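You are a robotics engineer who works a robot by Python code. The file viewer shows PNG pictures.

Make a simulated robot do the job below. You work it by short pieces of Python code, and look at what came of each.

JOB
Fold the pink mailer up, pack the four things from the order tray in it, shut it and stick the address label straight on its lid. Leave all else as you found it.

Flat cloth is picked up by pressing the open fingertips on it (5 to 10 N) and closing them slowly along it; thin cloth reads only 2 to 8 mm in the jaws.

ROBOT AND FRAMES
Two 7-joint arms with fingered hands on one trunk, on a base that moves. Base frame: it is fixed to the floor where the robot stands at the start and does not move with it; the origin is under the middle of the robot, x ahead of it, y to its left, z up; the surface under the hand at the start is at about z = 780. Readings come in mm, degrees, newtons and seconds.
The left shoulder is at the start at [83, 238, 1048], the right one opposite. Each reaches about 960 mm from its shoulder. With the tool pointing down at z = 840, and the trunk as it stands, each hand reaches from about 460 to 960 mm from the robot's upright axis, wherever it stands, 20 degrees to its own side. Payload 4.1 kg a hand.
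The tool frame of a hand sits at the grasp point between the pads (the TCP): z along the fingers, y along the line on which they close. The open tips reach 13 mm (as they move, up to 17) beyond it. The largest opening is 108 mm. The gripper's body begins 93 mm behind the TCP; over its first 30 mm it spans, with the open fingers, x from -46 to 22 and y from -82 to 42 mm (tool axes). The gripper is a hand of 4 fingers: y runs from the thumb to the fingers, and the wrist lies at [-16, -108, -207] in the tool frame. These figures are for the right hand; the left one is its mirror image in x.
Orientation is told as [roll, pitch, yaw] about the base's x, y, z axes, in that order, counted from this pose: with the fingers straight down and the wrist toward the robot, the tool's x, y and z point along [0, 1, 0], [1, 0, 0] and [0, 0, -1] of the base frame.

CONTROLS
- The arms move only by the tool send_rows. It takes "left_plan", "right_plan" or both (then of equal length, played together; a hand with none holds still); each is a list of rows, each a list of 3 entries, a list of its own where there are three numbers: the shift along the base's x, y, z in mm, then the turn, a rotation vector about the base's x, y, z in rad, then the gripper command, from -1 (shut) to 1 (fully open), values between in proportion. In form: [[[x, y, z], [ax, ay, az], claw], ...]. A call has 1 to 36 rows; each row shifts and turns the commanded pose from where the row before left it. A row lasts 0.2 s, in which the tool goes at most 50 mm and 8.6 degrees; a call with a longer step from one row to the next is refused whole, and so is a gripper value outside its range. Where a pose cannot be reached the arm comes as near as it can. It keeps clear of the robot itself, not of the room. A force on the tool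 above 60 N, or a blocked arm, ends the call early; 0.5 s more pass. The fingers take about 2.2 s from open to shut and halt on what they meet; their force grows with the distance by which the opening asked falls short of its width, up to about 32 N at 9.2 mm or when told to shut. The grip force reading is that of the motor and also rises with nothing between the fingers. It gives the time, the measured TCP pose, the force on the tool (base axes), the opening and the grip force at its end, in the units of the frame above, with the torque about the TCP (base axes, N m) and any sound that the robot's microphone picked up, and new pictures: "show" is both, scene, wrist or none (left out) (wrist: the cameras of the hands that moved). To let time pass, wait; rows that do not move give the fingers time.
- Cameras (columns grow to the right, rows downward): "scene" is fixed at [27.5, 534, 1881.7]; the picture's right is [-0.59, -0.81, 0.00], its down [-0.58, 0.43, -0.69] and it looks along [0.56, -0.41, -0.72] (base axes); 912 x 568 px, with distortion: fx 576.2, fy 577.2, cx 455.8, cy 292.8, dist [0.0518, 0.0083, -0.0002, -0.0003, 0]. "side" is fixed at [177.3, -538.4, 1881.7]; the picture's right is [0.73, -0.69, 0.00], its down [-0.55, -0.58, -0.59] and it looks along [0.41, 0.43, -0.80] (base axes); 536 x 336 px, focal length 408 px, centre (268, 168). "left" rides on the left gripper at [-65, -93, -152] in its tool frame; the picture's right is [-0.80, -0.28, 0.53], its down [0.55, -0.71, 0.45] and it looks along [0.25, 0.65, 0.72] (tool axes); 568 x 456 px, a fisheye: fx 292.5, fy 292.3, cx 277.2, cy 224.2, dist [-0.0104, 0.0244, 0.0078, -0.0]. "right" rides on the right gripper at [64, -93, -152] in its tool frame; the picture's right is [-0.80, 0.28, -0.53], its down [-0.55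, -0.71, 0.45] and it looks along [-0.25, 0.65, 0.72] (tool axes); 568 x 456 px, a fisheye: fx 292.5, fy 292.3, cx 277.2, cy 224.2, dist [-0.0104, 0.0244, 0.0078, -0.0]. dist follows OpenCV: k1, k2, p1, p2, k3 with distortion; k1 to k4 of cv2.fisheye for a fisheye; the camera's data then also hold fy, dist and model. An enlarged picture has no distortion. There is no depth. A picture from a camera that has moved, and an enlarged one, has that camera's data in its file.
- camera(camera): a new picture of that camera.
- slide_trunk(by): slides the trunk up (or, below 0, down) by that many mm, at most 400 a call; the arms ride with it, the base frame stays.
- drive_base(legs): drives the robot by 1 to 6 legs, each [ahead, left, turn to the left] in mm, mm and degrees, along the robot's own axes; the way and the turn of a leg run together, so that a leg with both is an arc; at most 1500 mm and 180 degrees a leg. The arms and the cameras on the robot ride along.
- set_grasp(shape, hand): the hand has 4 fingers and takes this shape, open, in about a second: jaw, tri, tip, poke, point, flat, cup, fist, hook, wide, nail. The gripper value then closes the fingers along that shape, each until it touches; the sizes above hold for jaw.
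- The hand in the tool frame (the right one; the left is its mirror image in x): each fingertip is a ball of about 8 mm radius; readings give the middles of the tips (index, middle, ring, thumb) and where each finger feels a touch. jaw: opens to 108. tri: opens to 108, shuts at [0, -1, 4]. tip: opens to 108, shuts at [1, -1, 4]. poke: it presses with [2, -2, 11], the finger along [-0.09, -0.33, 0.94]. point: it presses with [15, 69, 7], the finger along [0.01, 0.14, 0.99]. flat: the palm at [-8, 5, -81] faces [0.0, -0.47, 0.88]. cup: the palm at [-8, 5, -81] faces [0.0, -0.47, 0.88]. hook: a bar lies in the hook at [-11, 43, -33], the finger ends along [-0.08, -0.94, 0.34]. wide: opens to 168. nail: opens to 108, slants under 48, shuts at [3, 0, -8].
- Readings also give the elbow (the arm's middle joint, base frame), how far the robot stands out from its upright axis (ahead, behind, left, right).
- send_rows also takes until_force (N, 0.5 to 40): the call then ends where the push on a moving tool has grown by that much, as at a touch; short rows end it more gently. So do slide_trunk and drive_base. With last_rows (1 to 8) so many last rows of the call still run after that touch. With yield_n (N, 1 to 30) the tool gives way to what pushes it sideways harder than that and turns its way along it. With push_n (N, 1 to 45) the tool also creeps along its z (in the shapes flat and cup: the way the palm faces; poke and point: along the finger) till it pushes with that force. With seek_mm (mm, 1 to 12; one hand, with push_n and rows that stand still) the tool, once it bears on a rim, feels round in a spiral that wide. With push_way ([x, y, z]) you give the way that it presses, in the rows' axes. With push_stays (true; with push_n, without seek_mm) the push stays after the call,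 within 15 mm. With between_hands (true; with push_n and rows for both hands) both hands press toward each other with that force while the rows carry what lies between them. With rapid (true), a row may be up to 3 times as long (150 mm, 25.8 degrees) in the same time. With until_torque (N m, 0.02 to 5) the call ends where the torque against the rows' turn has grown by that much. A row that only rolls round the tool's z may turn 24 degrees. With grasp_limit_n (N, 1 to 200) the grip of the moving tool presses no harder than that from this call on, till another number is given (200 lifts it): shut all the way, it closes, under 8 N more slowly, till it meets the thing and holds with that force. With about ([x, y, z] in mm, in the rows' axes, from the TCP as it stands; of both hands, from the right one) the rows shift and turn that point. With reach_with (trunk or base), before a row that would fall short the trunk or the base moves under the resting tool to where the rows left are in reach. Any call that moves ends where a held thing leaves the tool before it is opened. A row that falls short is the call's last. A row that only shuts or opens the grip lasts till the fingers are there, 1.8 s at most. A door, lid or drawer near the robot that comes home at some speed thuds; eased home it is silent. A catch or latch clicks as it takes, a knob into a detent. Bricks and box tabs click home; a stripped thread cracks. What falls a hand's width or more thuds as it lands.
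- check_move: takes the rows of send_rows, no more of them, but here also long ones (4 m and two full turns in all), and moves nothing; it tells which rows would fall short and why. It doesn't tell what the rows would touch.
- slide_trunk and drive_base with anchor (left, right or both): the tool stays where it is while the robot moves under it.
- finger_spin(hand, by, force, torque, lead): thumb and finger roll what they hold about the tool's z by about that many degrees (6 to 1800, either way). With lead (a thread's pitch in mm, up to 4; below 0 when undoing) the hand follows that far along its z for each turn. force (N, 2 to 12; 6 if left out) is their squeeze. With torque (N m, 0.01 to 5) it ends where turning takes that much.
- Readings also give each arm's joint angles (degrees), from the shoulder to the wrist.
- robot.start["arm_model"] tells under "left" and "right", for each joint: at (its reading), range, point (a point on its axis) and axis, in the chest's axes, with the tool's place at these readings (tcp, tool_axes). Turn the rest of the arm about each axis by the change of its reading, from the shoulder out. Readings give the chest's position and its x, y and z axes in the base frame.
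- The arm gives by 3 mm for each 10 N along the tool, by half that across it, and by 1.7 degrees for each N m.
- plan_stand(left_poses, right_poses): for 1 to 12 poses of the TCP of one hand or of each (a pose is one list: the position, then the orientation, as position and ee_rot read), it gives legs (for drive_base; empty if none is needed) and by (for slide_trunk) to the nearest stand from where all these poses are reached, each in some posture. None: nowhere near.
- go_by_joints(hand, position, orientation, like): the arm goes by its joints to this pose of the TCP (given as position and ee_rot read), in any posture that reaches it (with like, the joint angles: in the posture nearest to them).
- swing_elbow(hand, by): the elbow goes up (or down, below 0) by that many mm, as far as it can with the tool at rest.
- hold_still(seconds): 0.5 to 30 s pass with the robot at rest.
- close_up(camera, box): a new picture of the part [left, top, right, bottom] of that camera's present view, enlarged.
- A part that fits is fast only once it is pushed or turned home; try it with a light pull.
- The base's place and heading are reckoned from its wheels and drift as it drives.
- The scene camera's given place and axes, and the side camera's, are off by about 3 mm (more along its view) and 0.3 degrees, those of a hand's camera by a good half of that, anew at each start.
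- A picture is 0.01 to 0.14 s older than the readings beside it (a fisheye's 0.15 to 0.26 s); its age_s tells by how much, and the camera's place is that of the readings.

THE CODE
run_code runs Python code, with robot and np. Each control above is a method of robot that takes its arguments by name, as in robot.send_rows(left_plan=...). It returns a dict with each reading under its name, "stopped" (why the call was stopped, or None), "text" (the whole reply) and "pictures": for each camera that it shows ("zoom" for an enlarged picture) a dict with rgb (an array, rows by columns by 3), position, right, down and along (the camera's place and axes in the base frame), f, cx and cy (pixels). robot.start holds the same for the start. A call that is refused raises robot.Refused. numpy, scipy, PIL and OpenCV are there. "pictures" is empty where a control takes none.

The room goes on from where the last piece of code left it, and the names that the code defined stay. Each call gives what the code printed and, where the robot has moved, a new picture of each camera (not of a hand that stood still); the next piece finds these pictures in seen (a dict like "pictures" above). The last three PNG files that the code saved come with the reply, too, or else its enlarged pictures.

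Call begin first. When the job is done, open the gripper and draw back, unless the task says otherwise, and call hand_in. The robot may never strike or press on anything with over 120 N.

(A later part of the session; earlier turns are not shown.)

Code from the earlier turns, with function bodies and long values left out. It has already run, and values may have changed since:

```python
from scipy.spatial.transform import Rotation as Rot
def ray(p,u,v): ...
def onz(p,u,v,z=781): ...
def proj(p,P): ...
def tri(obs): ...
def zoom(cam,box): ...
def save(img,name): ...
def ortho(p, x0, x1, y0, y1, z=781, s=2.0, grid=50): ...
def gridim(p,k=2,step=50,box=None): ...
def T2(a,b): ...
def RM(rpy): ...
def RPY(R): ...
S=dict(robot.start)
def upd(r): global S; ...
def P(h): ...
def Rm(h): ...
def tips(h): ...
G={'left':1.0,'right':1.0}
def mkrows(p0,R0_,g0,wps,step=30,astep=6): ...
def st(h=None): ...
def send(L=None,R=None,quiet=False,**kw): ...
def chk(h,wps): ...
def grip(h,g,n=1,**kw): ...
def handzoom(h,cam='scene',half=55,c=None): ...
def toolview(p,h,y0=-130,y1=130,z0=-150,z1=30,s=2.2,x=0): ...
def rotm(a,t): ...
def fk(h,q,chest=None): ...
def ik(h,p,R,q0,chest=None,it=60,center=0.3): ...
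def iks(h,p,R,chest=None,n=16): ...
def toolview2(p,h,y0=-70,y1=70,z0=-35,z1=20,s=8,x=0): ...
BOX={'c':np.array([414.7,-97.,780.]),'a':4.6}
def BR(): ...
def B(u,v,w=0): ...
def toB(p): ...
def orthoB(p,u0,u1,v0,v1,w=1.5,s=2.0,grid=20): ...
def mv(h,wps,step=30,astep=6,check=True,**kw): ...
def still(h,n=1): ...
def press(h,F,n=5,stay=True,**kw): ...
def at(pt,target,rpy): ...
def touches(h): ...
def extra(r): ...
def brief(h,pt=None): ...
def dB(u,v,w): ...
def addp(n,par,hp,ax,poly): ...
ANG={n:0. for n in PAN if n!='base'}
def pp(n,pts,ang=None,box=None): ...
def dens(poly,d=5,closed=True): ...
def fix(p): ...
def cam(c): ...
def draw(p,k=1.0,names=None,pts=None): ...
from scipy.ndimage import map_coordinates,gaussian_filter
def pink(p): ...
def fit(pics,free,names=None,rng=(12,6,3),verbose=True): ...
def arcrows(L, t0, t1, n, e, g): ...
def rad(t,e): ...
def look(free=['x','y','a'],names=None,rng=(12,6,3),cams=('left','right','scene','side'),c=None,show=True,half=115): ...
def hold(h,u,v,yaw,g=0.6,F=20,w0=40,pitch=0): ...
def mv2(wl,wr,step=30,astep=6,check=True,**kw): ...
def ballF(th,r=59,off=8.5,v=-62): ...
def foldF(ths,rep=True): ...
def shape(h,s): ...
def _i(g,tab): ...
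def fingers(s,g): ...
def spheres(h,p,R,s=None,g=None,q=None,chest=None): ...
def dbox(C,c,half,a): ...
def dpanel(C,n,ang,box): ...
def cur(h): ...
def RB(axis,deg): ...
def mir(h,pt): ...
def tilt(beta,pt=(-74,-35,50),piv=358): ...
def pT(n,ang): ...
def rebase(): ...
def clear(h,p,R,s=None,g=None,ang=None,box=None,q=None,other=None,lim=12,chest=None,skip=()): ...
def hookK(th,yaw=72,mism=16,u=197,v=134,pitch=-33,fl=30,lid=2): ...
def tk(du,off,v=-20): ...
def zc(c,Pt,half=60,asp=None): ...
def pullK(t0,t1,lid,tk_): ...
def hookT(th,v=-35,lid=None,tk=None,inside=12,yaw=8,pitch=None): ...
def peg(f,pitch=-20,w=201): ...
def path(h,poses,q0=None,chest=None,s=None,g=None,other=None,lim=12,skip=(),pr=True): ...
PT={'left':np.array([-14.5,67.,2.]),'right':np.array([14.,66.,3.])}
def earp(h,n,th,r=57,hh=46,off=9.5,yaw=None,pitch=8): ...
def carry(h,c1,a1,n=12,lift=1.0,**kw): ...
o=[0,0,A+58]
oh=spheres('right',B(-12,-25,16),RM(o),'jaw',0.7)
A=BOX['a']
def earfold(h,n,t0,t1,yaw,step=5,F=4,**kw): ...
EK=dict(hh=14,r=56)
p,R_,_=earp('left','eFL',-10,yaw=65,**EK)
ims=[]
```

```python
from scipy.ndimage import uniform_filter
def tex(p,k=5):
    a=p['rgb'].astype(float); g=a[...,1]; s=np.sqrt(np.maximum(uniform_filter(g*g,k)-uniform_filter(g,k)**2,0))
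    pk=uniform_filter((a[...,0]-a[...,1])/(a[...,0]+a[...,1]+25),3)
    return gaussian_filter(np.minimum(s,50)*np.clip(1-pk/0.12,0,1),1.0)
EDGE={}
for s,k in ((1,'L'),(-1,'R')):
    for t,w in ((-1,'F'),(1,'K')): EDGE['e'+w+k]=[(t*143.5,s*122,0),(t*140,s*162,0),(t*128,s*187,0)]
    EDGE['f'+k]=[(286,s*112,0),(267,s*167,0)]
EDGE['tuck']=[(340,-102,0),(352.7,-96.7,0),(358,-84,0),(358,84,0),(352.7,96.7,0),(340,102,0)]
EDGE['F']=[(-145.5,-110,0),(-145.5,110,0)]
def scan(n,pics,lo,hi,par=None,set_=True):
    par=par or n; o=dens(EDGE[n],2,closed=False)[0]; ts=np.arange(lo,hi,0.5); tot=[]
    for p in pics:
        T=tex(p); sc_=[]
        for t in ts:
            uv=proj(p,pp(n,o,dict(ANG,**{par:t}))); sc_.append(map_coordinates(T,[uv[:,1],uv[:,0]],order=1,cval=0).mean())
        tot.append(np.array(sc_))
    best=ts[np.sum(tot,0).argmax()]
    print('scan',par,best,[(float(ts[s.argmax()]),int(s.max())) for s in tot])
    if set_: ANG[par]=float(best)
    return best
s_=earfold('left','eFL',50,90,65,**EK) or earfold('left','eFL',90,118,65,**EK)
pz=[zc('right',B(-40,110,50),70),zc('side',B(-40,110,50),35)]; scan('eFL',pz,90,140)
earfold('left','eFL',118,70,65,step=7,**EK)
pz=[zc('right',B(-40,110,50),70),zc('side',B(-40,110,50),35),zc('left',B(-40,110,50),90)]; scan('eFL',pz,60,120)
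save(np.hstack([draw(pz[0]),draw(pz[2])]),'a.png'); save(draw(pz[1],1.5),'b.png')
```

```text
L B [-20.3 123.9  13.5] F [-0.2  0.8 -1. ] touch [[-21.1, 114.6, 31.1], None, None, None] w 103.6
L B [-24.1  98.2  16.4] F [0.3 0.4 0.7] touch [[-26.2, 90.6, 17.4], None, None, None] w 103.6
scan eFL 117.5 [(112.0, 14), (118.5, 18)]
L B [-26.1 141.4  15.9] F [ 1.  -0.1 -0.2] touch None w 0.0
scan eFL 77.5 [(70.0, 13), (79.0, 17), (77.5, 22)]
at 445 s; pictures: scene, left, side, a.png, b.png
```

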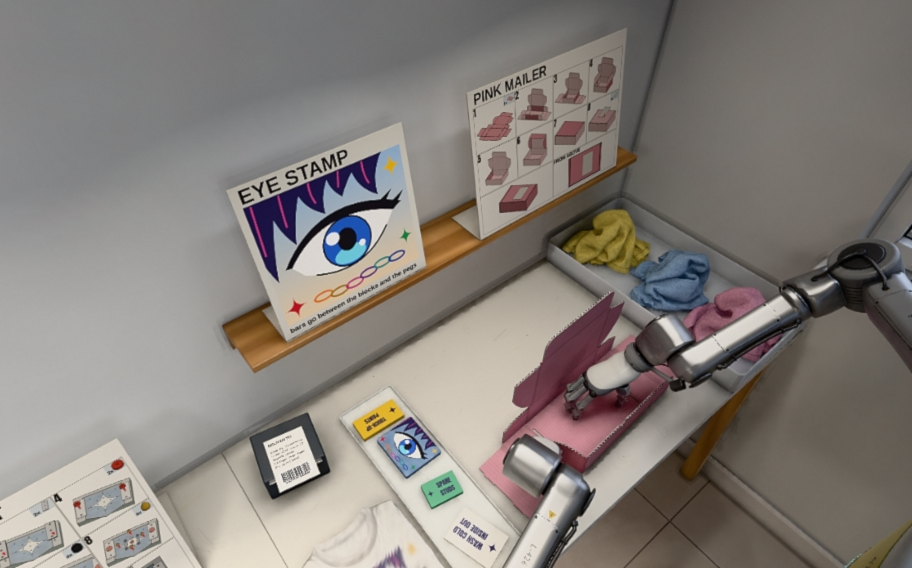

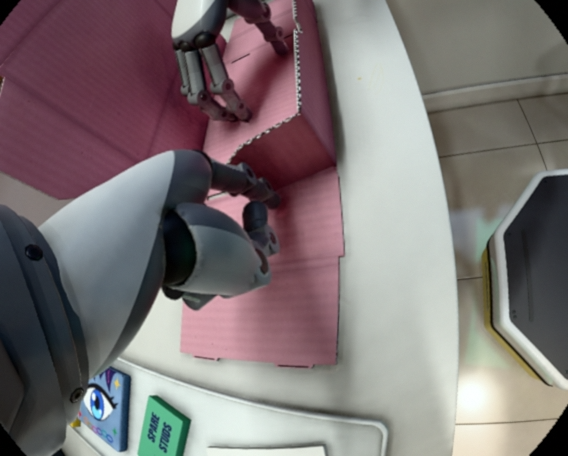

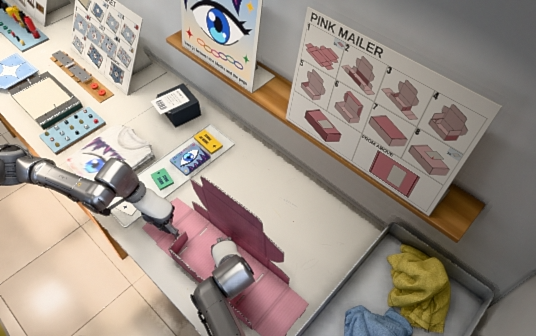

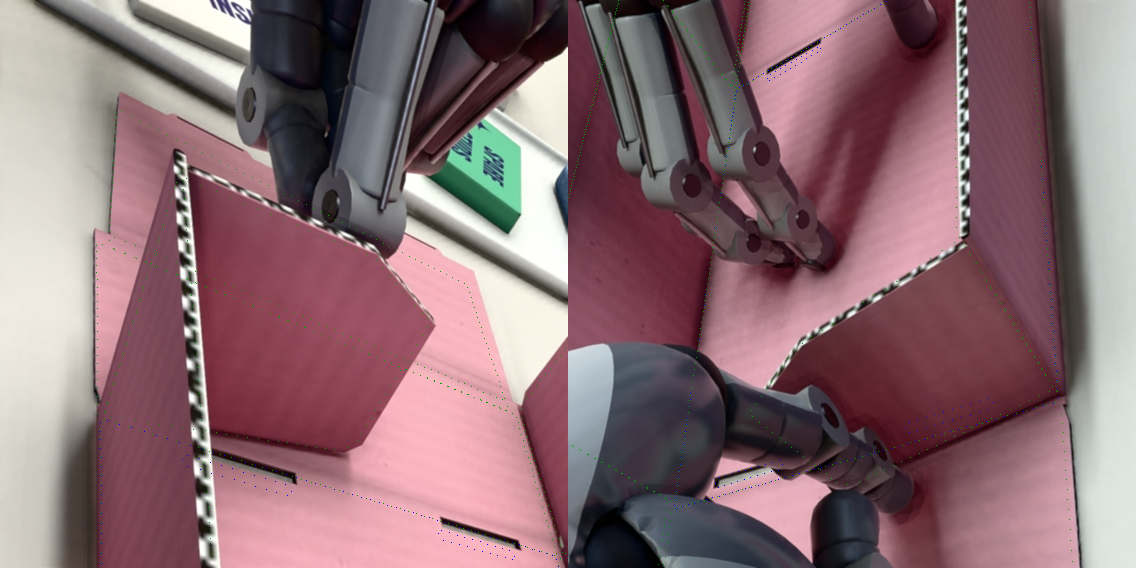

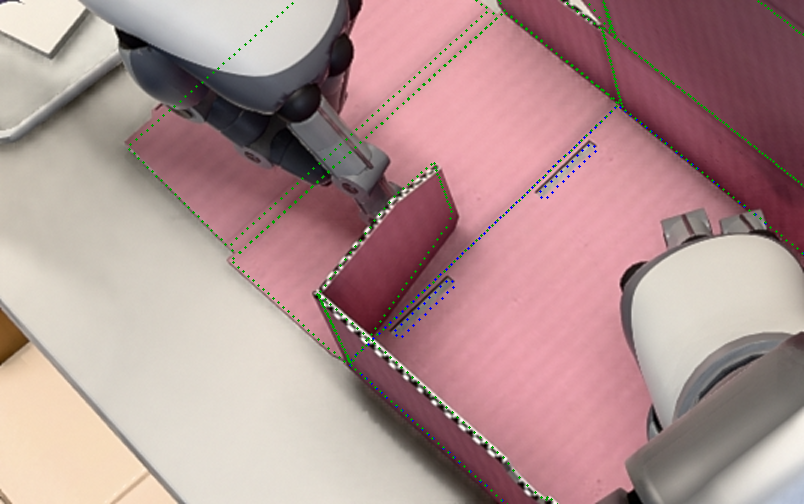

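```python
s_=earfold('left','eFL',70,132,65,**EK)
earfold('left','eFL',132,72,65,step=7,**EK)
pz=[zc('right',B(-40,110,50),70),zc('side',B(-40,110,50),35),zc('left',B(-40,110,50),90)]; scan('eFL',pz,70,120)
save(np.hstack([draw(pz[0]),draw(pz[2])]),'a.png')
yk=lambda t: float(np.interp(t,[0,60],[88,60]))
p,R_,_=earp('left','eKL',-12,yaw=88,**EK)
wp=[(P('left')+dB(0,60,0),None),(at(PT['left'],B(30,215,22),R_),R_),(at(PT['left'],B(98,212,18),R_),R_),(p,R_)]
path('left',[(w[0],Rm('left') if w[1] is None else w[1]) for w in wp]+[earp('left','eKL',t,yaw=yk(t),**EK) for t in (10,30,60,90,110,132)],other=cur('right'),lim=9,skip=('base','table','sL','iL','tL'))
```

```text
L B [-29.1  84.5  16.6] F [1.2 0.5 0. ] touch [[-35.6, 78.3, 34.2], None, None, None] w 0.0
L B [-25.1 140.4  16.2] F [-0.  -0.3 -0.2] touch None w 103.7
scan eFL 88.5 [(82.0, 10), (90.5, 16), (88.0, 22)]
0 OK  20 [ 39  55 -59 124  54 -61  14] 
1 OK  40 [ 52  53 -61 104  84 -59 -28] 
2 OK  51 [ 55  46 -59  87  88 -63 -39] 
3 OK  52 [ 57  41 -60  86  85 -63 -35] 
4 OK  49 [ 54  45 -61  94  81 -60 -24] indexT/eKL:0
5 OK  40 [ 52  48 -64 104  71 -57  -6] indexT/eKL:1
6 OK  30 [ 49  48 -67 114  53 -59  21] indexT/eKL:2
7 OK  29 [ 50  46 -69 114  50 -60  26] indexT/eKL:2
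8 OK  31 [ 52  44 -70 113  50 -60  28] indexT/eKL:3
9 OK  33 [ 54  41 -71 110  50 -60  28] indexT/eKL:3 thumb2/eFL:7
at 451 s; pictures: scene, left, side, a.png
```

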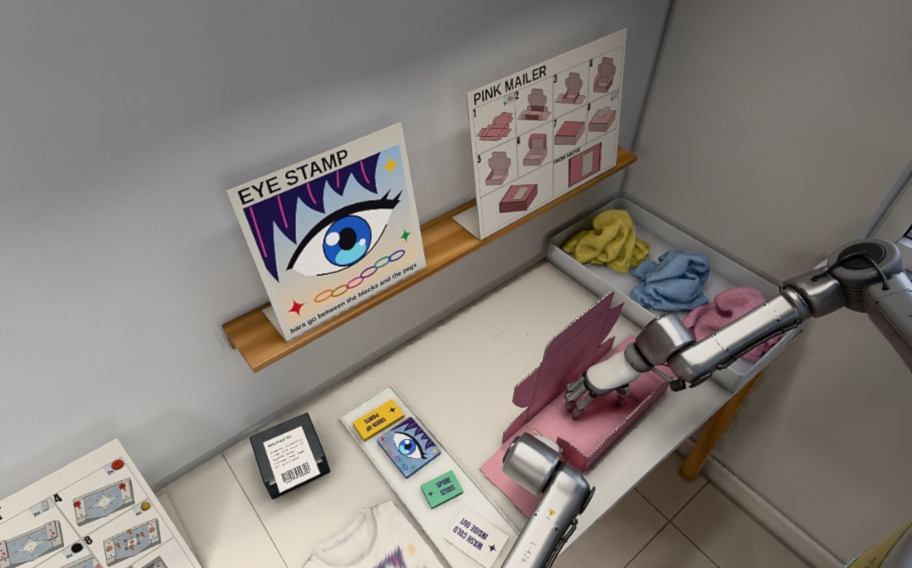

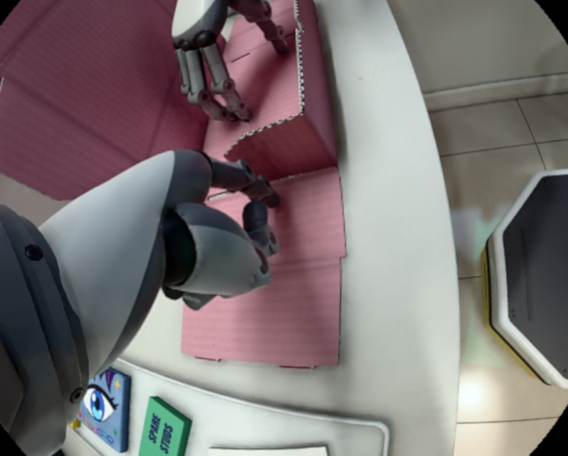

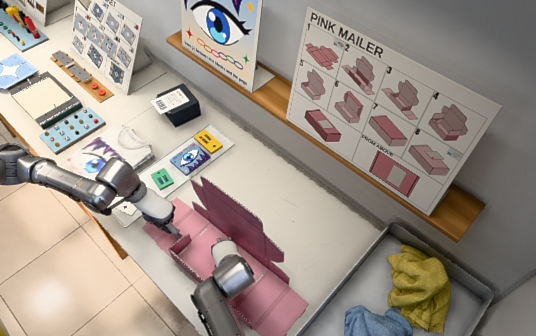

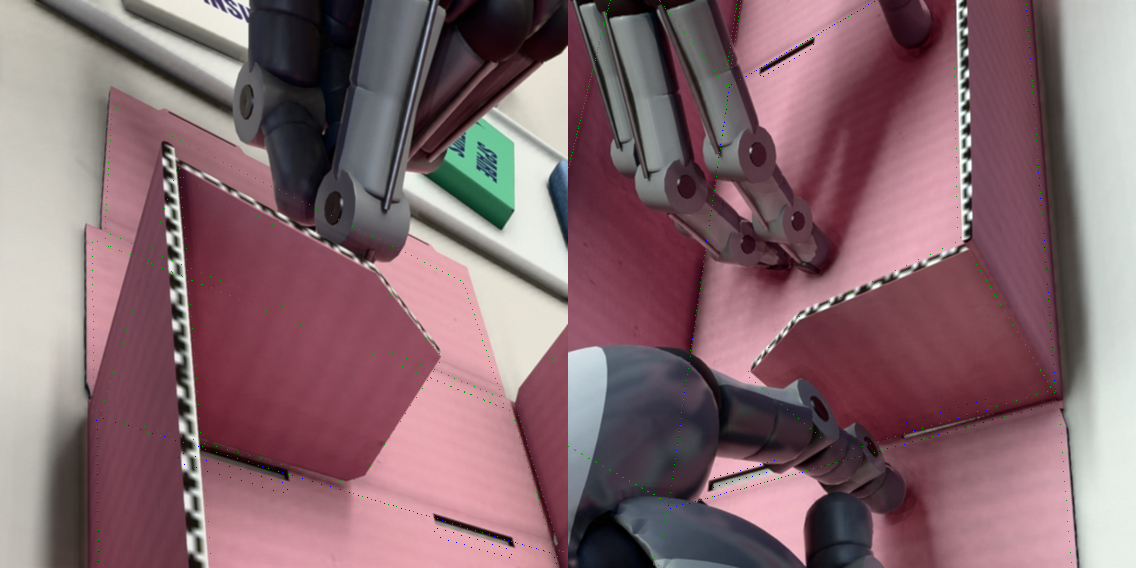

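```python
yk=lambda t: float(np.interp(t,[0,60],[88,68]))
path('left',[earp('left','eKL',t,yaw=yk(t),**EK) for t in (100,120,134)],other=cur('right'),lim=14,skip=('base','table','sL','iL','tL'))
mv('left',wp[:3],step=20,quiet=True); mv('left',wp[3:],step=8,quiet=True,until_force=3)
s_=earfold('left','eKL',-12,45,yk,**EK) or earfold('left','eKL',45,90,yk,**EK) or earfold('left','eKL',90,130,yk,**EK)
if not s_:
    earfold('left','eKL',130,68,yk,step=7,**EK)
    pz=[zc('right',B(30,110,50),70),zc('side',B(30,110,50),35),zc('scene',B(30,110,50),50)]; scan('eKL',pz,60,120)
    save(draw(pz[0]),'a.png'); save(draw(pz[1],1.5),'b.png')
```

```text
0 OK  33 [ 49  43 -64 111  56 -61  12] indexT/eKL:3 index1/eFL:13
1 OK  34 [ 53  42 -68 109  57 -59  15] indexT/eKL:3 palm/fL:10 ring0/fL:11 thumbT/eFL:11
2 OK  36 [ 54  40 -69 107  57 -58  15] indexT/eKL:3 palm/fL:3 ring0/fL:3 ring0/lid:8 ring0/eKL:8 ring0/K:8 mid0/eKL:12 thumb2/eFL:14
L B [ 43.4 162.8  13.5] F [ 0.5  1.1 -0.5] touch [[39.1, 154.2, 14.6], None, None, None] w 103.7
L B [ 19.8 122.3  15.6] F [-0.3 -0.2 -0.4] touch [[18.9, 112.8, 33.3], None, None, None] w 103.7
L B [27.5 85.7 13.4] F [ 0.4  0.9 -0.1] touch [[32.2, 79.5, 30.5], None, None, None] w 103.7
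L B [ 25.8 145.7  14.4] F [-1.1  0.8 -0.6] touch None w 0.0
scan eKL 87.5 [(83.0, 14), (87.0, 18), (87.5, 25)]
at 468 s; pictures: scene, left, side, a.png, b.png
```

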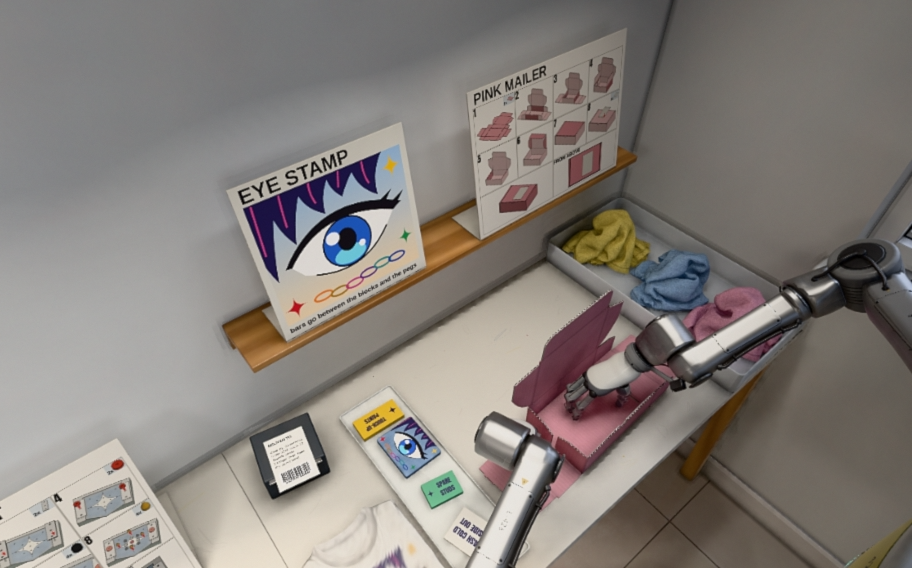

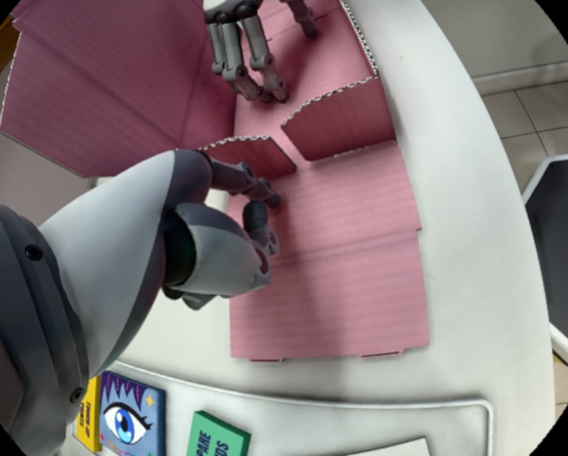

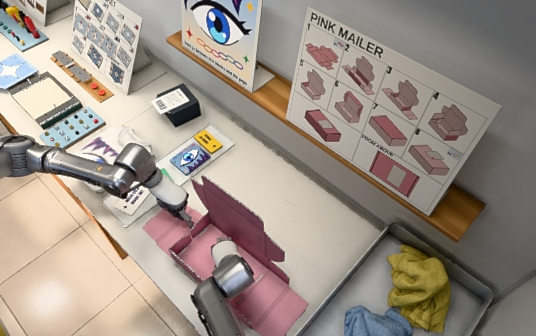

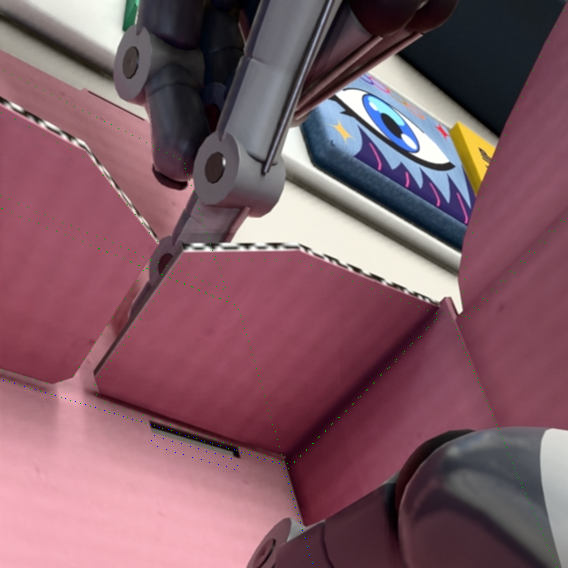

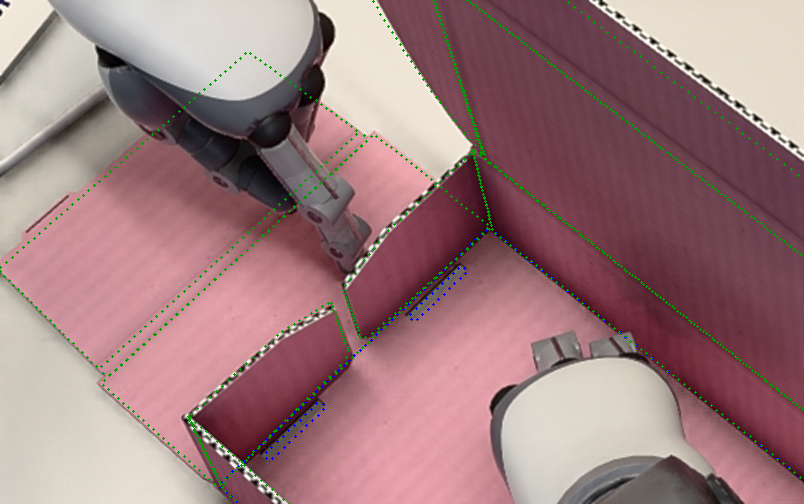

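```python
mv('left',[(P('left')+dB(0,25,0),None),(P('left')+dB(-10,45,100),None)],quiet=True)
shape('left','jaw')
mv('right',[(P('right')+[0,0,110],None),(B(-70,-200,170),[0,8,A+65])],quiet=True)
shape('right','point')
pics=look(['x','y','a','K','lid','F'],rng=(5,3),c=B(0,0,60),half=110,show=False); A=BOX['a']
o=[0,0,A-58]
path('left',[(B(-12,22,w),o) for w in (120,16)],g=0.7,lim=25,skip=('base','table'))
mv('left',[(B(-12,22,150),o,0.7)],quiet=True)
hold('left',-12,22,-58,0.7,26,w0=60)
pics=look(['x','y','a'],rng=(5,3),c=B(0,0,60),half=110,show=False); A=BOX['a']
PT['right']=np.array(S['right_fingertips'][0]); print(PT['right'])
SK=('base','table','sR','iR','tR')
path('right',[earp('right','eFR',t,yaw=65,**EK) for t in (-10,20,50,80,105,132)],other=cur('left'),lim=12,skip=SK)
p,R_,_=earp('right','eKR',-12,yaw=88,**EK)
wpk=[(at(PT['right'],B(0,-170,30),R_),R_),(at(PT['right'],B(50,-205,45),R_),R_),(at(PT['right'],B(98,-205,45),R_),R_),(at(PT['right'],B(98,-175,30),R_),R_),(p,R_)]
path('right',wpk+[earp('right','eKR',t,yaw=yk(t),**EK) for t in (10,30,60,90,110,132)],other=cur('left'),lim=14,skip=SK)
```

```text
>> stopped in row 3 (right hand): the held thing left the tool; the commanded pose is now the measured one
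fit {'x': 411.6, 'y': -103.9, 'a': 5.7, 'K': 89.5, 'lid': 2.3, 'F': 87.8} n 553 med 0.62
0 OK  32 [ 63  31 -70 112  46 -65  42] ring1/lid:21
1 OK  40 [ 54  27 -73 103  36 -58  38] ring1/K:24
   >> stops so far: 1, the hardest at 64 N | stopped in row 5 (left hand): the force on the tool passed its limit at 64 N (the readings are from after the stop) (hand on the other arm); the commanded pose is now the measured one
   >> stops so far: 1, the hardest at 64 N | stopped in row 2 (left hand): the force on the tool changed by as much as was asked (hand on the other arm); the commanded pose now lies on the row's line, as far along as the tool got
L B [ -7.9  12.6 108.5] F [-3.1  5.7 18.6] touch [[11.2, -45.1, 109.5], None, None, None] w 90.5
fit {'x': 411.8, 'y': -104.2, 'a': 5.5} n 673 med 0.68
[14.7 66.5  0.6]
0 OK  25 [ 47  81 -72 118  90 -40 -30] index1/eFR:-0 thumbT/eFR:7 mid1/eFR:8
1 OK  31 [ 40  76 -59 113  90 -49 -32] indexT/eFR:1
2 OK  35 [ 40  70 -54 109  88 -54 -32] indexT/eFR:1
3 OK  36 [ 41  66 -54 108  86 -56 -29] indexT/eFR:1
4 OK  35 [ 42  65 -55 109  83 -56 -25] indexT/eFR:1
5 OK  31 [ 42  64 -57 112  79 -55 -20] indexT/eFR:1
0 OK  45 [ 52  61 -57  87 104 -70 -66] 
1 OK  36 [ 56  54 -52  69 103 -79 -75] thumb1/bin:11
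2 OK  31 [ 62  44 -51  48 101 -83 -84] thumb1/bin:13
3 OK  34 [ 61  43 -51  53 100 -81 -80] indexT/eKR:13
4 OK  35 [ 60  42 -51  52  98 -80 -80] indexT/eKR:13
5 OK  38 [ 55  48 -51  65  99 -76 -72] indexT/eKR:1 thumbT/eKR:9
6 OK  44 [ 51  53 -50  77  97 -71 -60] indexT/eKR:1 thumbT/eKR:14
7 OK  51 [ 45  59 -51  92  91 -63 -41] indexT/eKR:1
8 OK  46 [ 45  59 -53  97  88 -61 -36] indexT/eKR:1 ring0/fR:13
9 OK  45 [ 46  59 -54  99  86 -60 -33] indexT/eKR:1 palm/fR:9 ring0/fR:11
10 OK  45 [ 48  57 -56  99  85 -60 -30] indexT/eKR:1 palm/fR:1 ring0/fR:3 ring0/lid:9 ring0/eKR:9 ring0/K:10 mid0/eKR:12
at 482 s; hardest force stop 64 N; pictures: scene, right, left, side, 809_zoom.png, 821_zoom.png, 823_zoom.png
```

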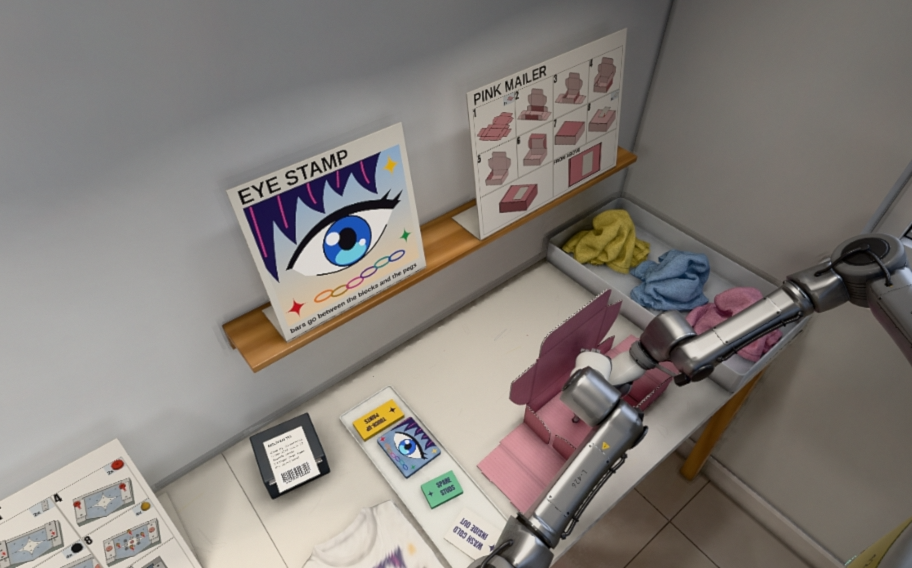

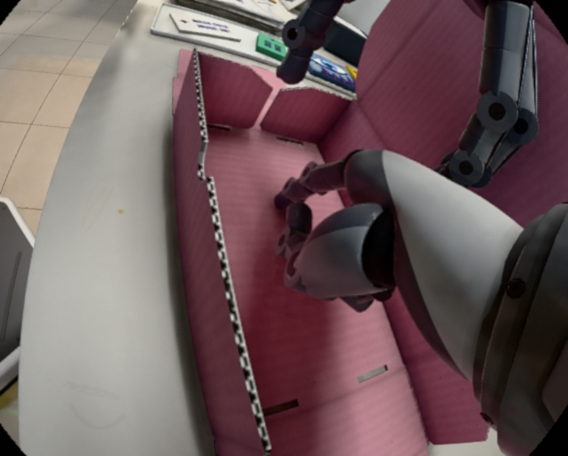

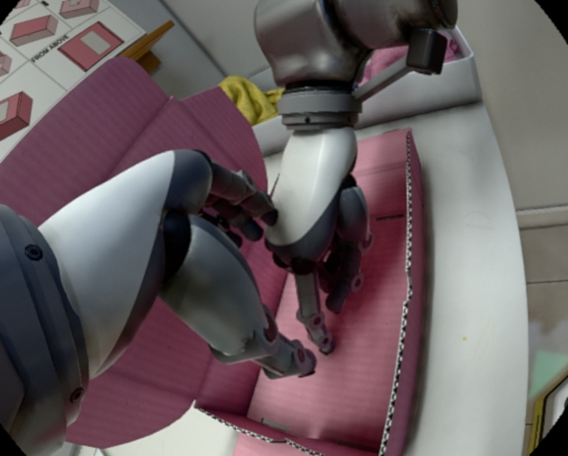

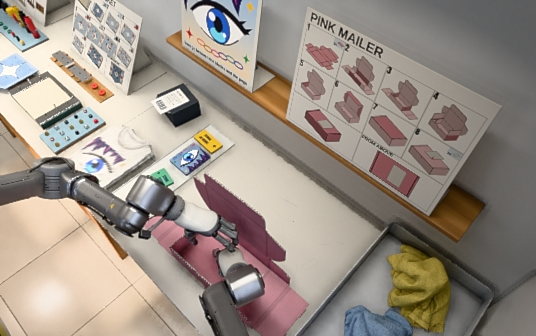

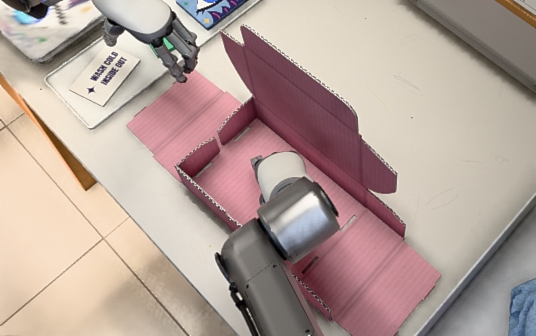

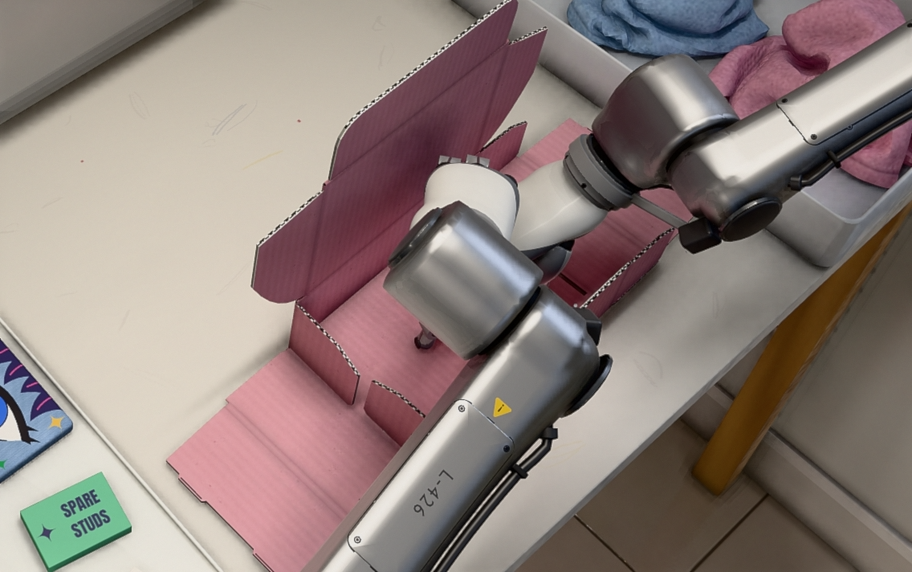

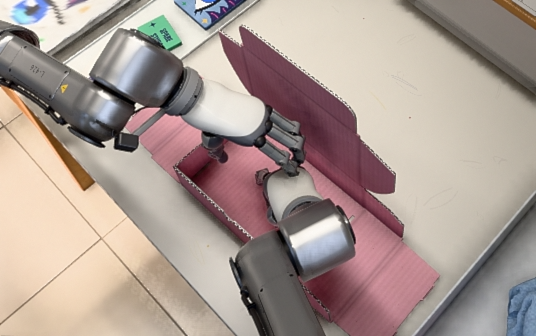

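```python
r=mv('left',[(P('left')+[0,0,25],None),(P('left')+dB(-20,120,70),None)],step=12); 
class Halt(Exception): pass
_mv0=mv
def mv(h,wps,step=30,astep=6,check=True,near=False,**kw):
    oh='left' if h=='right' else 'right'
    if not near:
        N2,C2,r2=cur(oh); p=P(h).copy(); R=Rm(h)
        for i,row in enumerate(mkrows(p,R,G[h],wps,step,astep)):
            p=p+row[0]; R=Rot.from_rotvec(row[1]).as_matrix()@R
            N,C,r=spheres(h,p,R,g=row[2]); D=np.linalg.norm(C[:,None]-C2[None],axis=2)-r[:,None]-r2[None]
            if D.min()<8:
                a,b=np.unravel_index(D.argmin(),D.shape); raise Halt(f'row {i}: {N[a]} near other {N2[b]} {D.min():.0f}')
    for attempt in range(2):
        r=_mv0(h,wps,step,astep,check,**kw); s=r['stopped']
        if s and 'held thing left' in str(s)+r['text'] and not HOLDING[h] and attempt==0:
            # an empty hand that only pressed: go on to the waypoints (first one is a straight lift)
            continue
        break
    if s and not (kw.get('until_force') and 'as much as was asked' in r['text']): raise Halt(str(s))
    return r
HOLDING={'left':False,'right':False}
print(S['stopped']); st(); print(toB(P('right')))
```

```text
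>> stops so far: 1, the hardest at 64 N
L p [371.4  29.  949.4] r [ -1.2  -7.5 -52.5] F [ 1.1 -0.4 -0.5] w 90.5 gf 0.0 j [ 44  41 -47 130  47 -72  29] el [ 170  436 1010]
None
L p [371.4  29.  949.4] r [ -1.2  -7.5 -52.5] F [ 1.1 -0.4 -0.5] w 90.5 gf 0.0 j [ 44  41 -47 130  47 -72  29] el [ 170  436 1010]
R p [ 395.  -136.8  787. ] r [ 4.2 -0.7 63. ] F [-0.1 -0.3  1.3] w 103.8 gf 0.1 j [ 68  59 -98 112  64 -22  16] el [ 192 -490 1162]
[-19.9 -30.8   7. ]
at 485 s; pictures: scene, right, left, side
```

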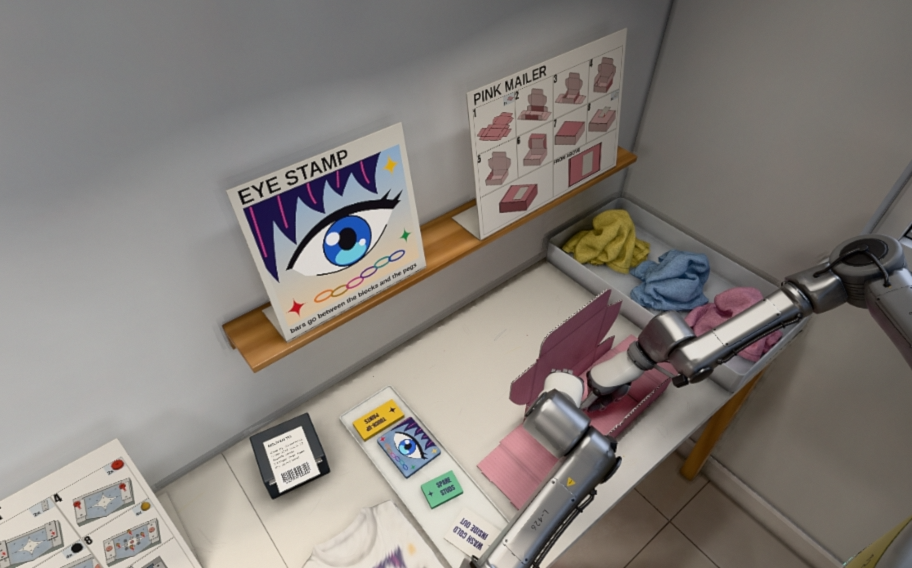

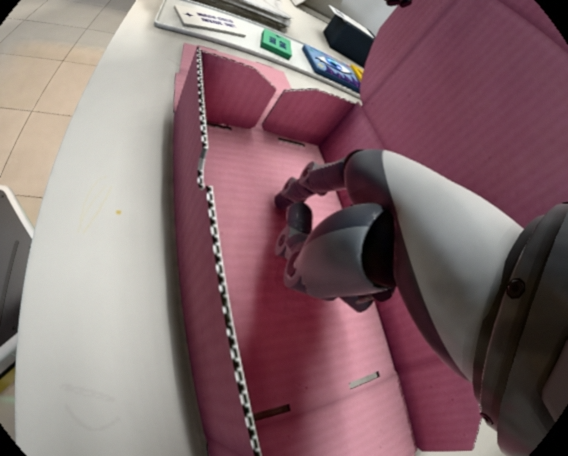

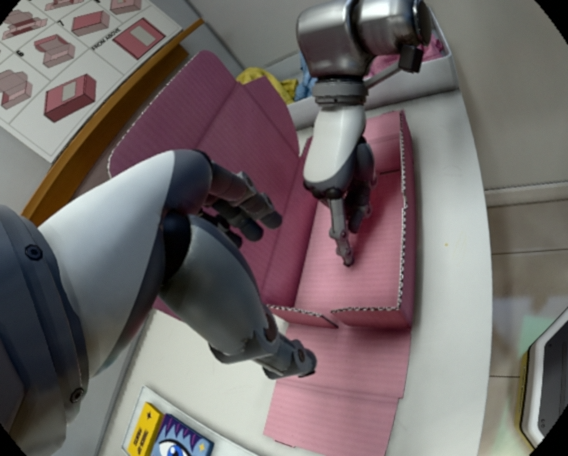

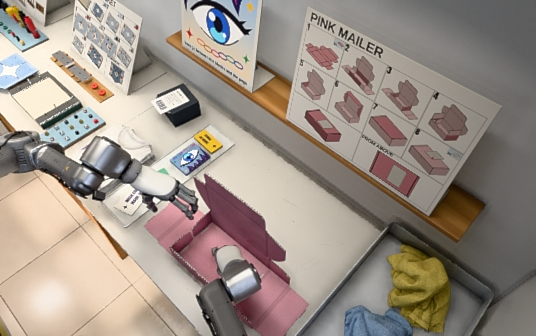

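```python
mv('right',[(P('right')+[0,0,100],None)],step=15,quiet=True)
mv('right',[(B(-70,-230,170),[0,8,A+65])])
assert toB(P('right'))[1]<-200
pics=look(['x','y','a','K','lid','F'],rng=(5,3),c=B(0,0,60),half=110,show=False); A=BOX['a']
o=[0,0,A-58]
mv('left',[(B(-12,22,150),o,0.7)],quiet=True)
hold('left',-12,22,-58,0.7,26,w0=60)
pics=look(['x','y','a'],rng=(5,3),c=B(0,0,60),half=110); A=BOX['a']
PT['right']=np.array(S['right_fingertips'][0]); print(PT['right'])
```

```text
>> stops so far: 1, the hardest at 64 N
R p [ 362.6 -339.8  952.3] r [-0.1  8.  70.2] F [ 0.  -0.7  0.1] w 0.0 gf 0.0 j [ 84  88 -94 119 112 -44 -33] el [  70 -575 1304]
fit {'x': 411.2, 'y': -103.8, 'a': 5.5, 'K': 89.0, 'lid': 2.7, 'F': 87.1} n 838 med 0.74
   >> stops so far: 1, the hardest at 64 N | stopped in row 5 (left hand): the force on the tool changed by as much as was asked; the commanded pose now lies on the row's line, as far along as the tool got
L B [-9.2 17.5 13.6] F [-0.4 -0.1 26.6] touch [None, [27.7, -22.5, 2.7], None, [-38.5, 70.5, 2.4]] w 91.6
fit {'x': 411.1, 'y': -104.2, 'a': 5.5} n 735 med 0.85
[15.2 68.  -0.1]
at 496 s; pictures: scene, right, left, side, a.png, b.png, c.png
```

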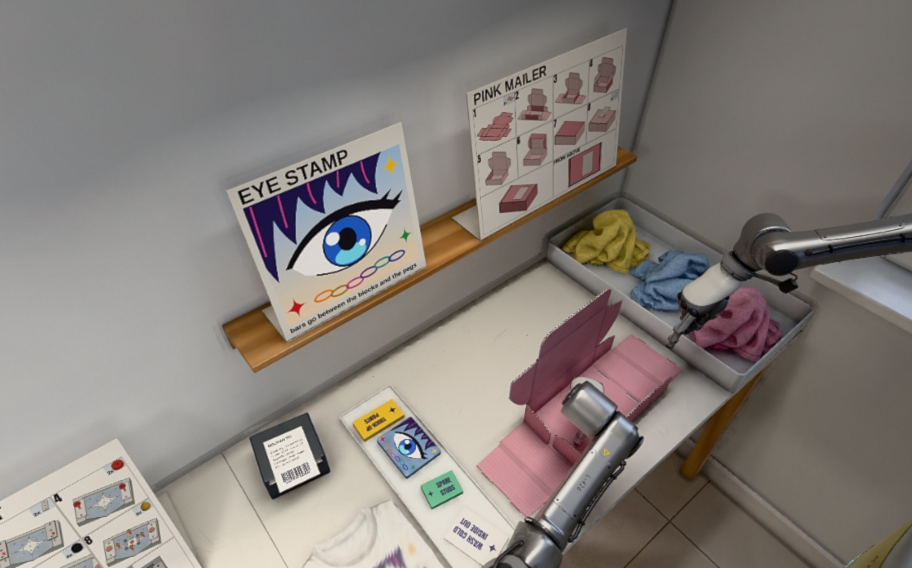

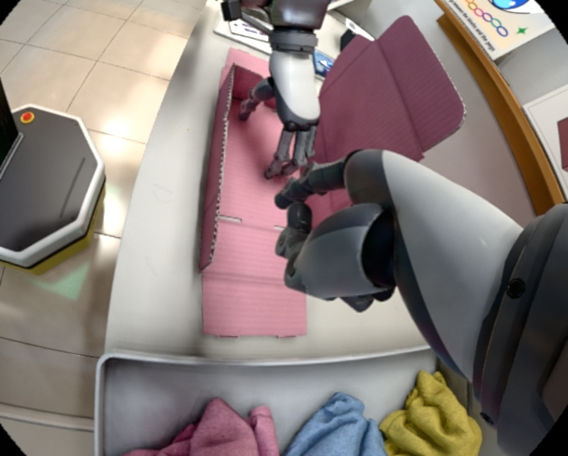

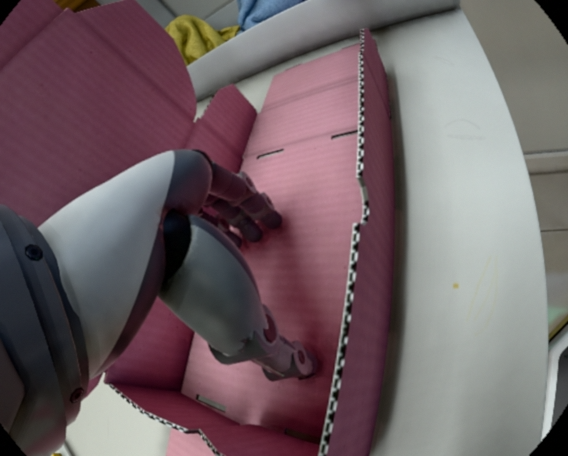

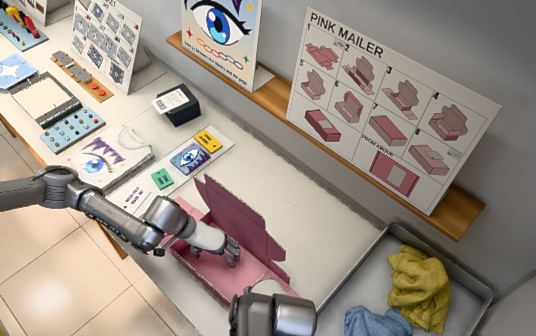

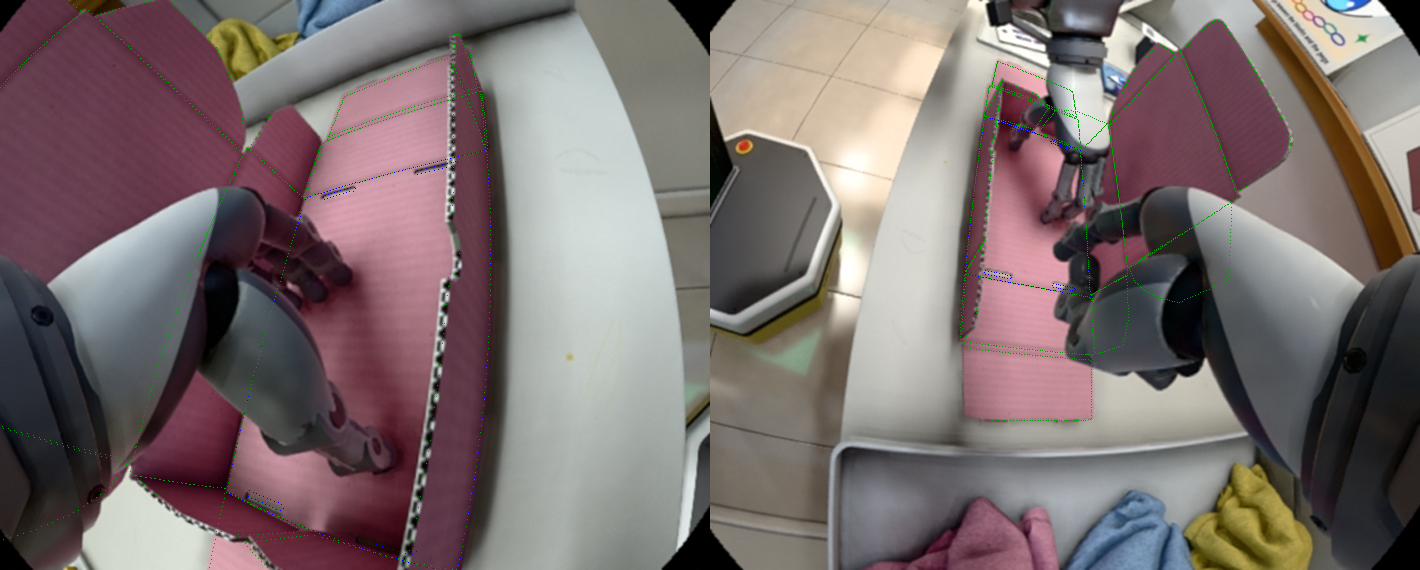

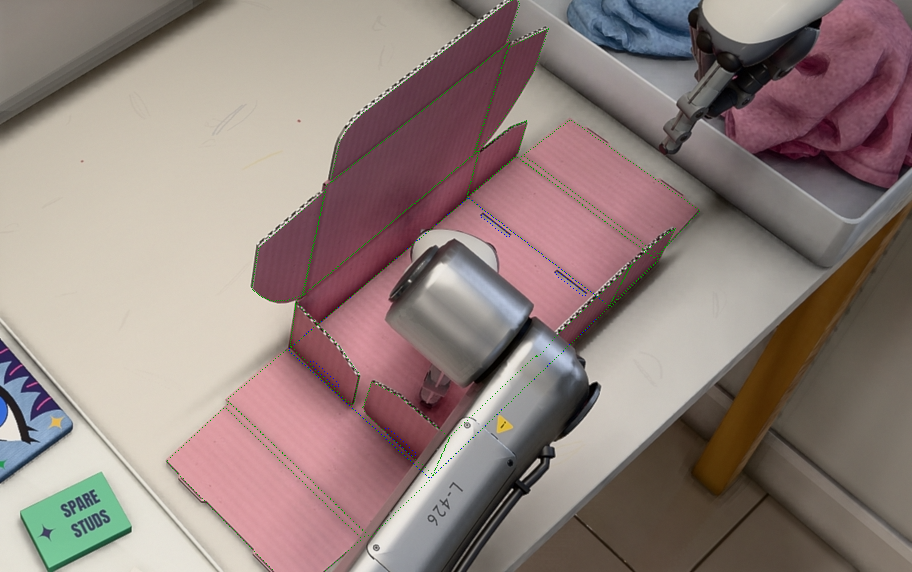

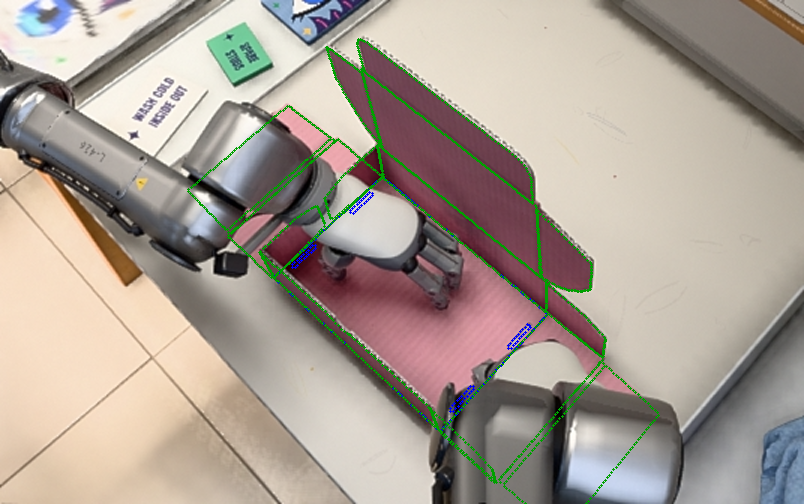

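```python
def extra(r):
    known=('time','left_','right_','trunk travel','robot x','stands out','chest ','left joints allow','right joints allow','stops so far')
    o=[l for l in r['text'].split('\n') if (not l.startswith(known))]
    if o: print('   >>',' | '.join(o))
p,R_,_=earp('right','eFR',-22,yaw=60,**EK)
path('right',[(p+[0,0,z],R_) for z in (90,50,20,0)],other=cur('left'),lim=14,skip=SK)
mv('right',[(p+[0,0,90],R_)],quiet=True); mv('right',[(p,R_)],step=12,quiet=True,until_force=3)
s_=earfold('right','eFR',-22,30,60,**EK) or earfold('right','eFR',30,90,62,**EK) or earfold('right','eFR',90,132,65,**EK)
if not s_:
    earfold('right','eFR',132,70,65,step=7,**EK)
    pz=[zc('left',B(-40,-110,50),70),zc('scene',B(-40,-110,50),45),zc('right',B(-40,-110,50),90)]; scan('eFR',pz,60,120)
    save(np.hstack([draw(pz[0]),draw(pz[2])]),'a.png'); save(draw(pz[1]),'b.png')
```

```text
0 OK  16 [ 53  90 -70 128  92 -43 -19] 
1 OK  18 [ 41  85 -61 126  86 -44 -19] 
2 OK  20 [ 34  82 -56 123  82 -45 -20] 
3 OK  22 [ 30  79 -53 122  80 -47 -21] mid0/eFR:14
R B [ -58.3 -168.4   17. ] F [ 0.4 -0.1 -0.7] touch [[-51.5, -164.0, 19.6], None, None, None] w 0.0
R B [ -18.7 -122.5   18.6] F [-0.1 -1.2  0.7] touch [[-19.6, -113.9, 20.7], None, None, None] w 0.0
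R B [-30.  -84.8  17.3] F [ 0.2 -0.6  0.3] touch [[-35.4, -79.6, 36.3], None, None, None] w 0.0
R B [ -28.6 -141.2   17.6] F [-1.1 -0.1  0.1] touch None w 103.8
scan eFR 89.5 [(96.0, 14), (90.0, 21), (88.0, 23)]
at 514 s; pictures: scene, right, side, a.png, b.png
```

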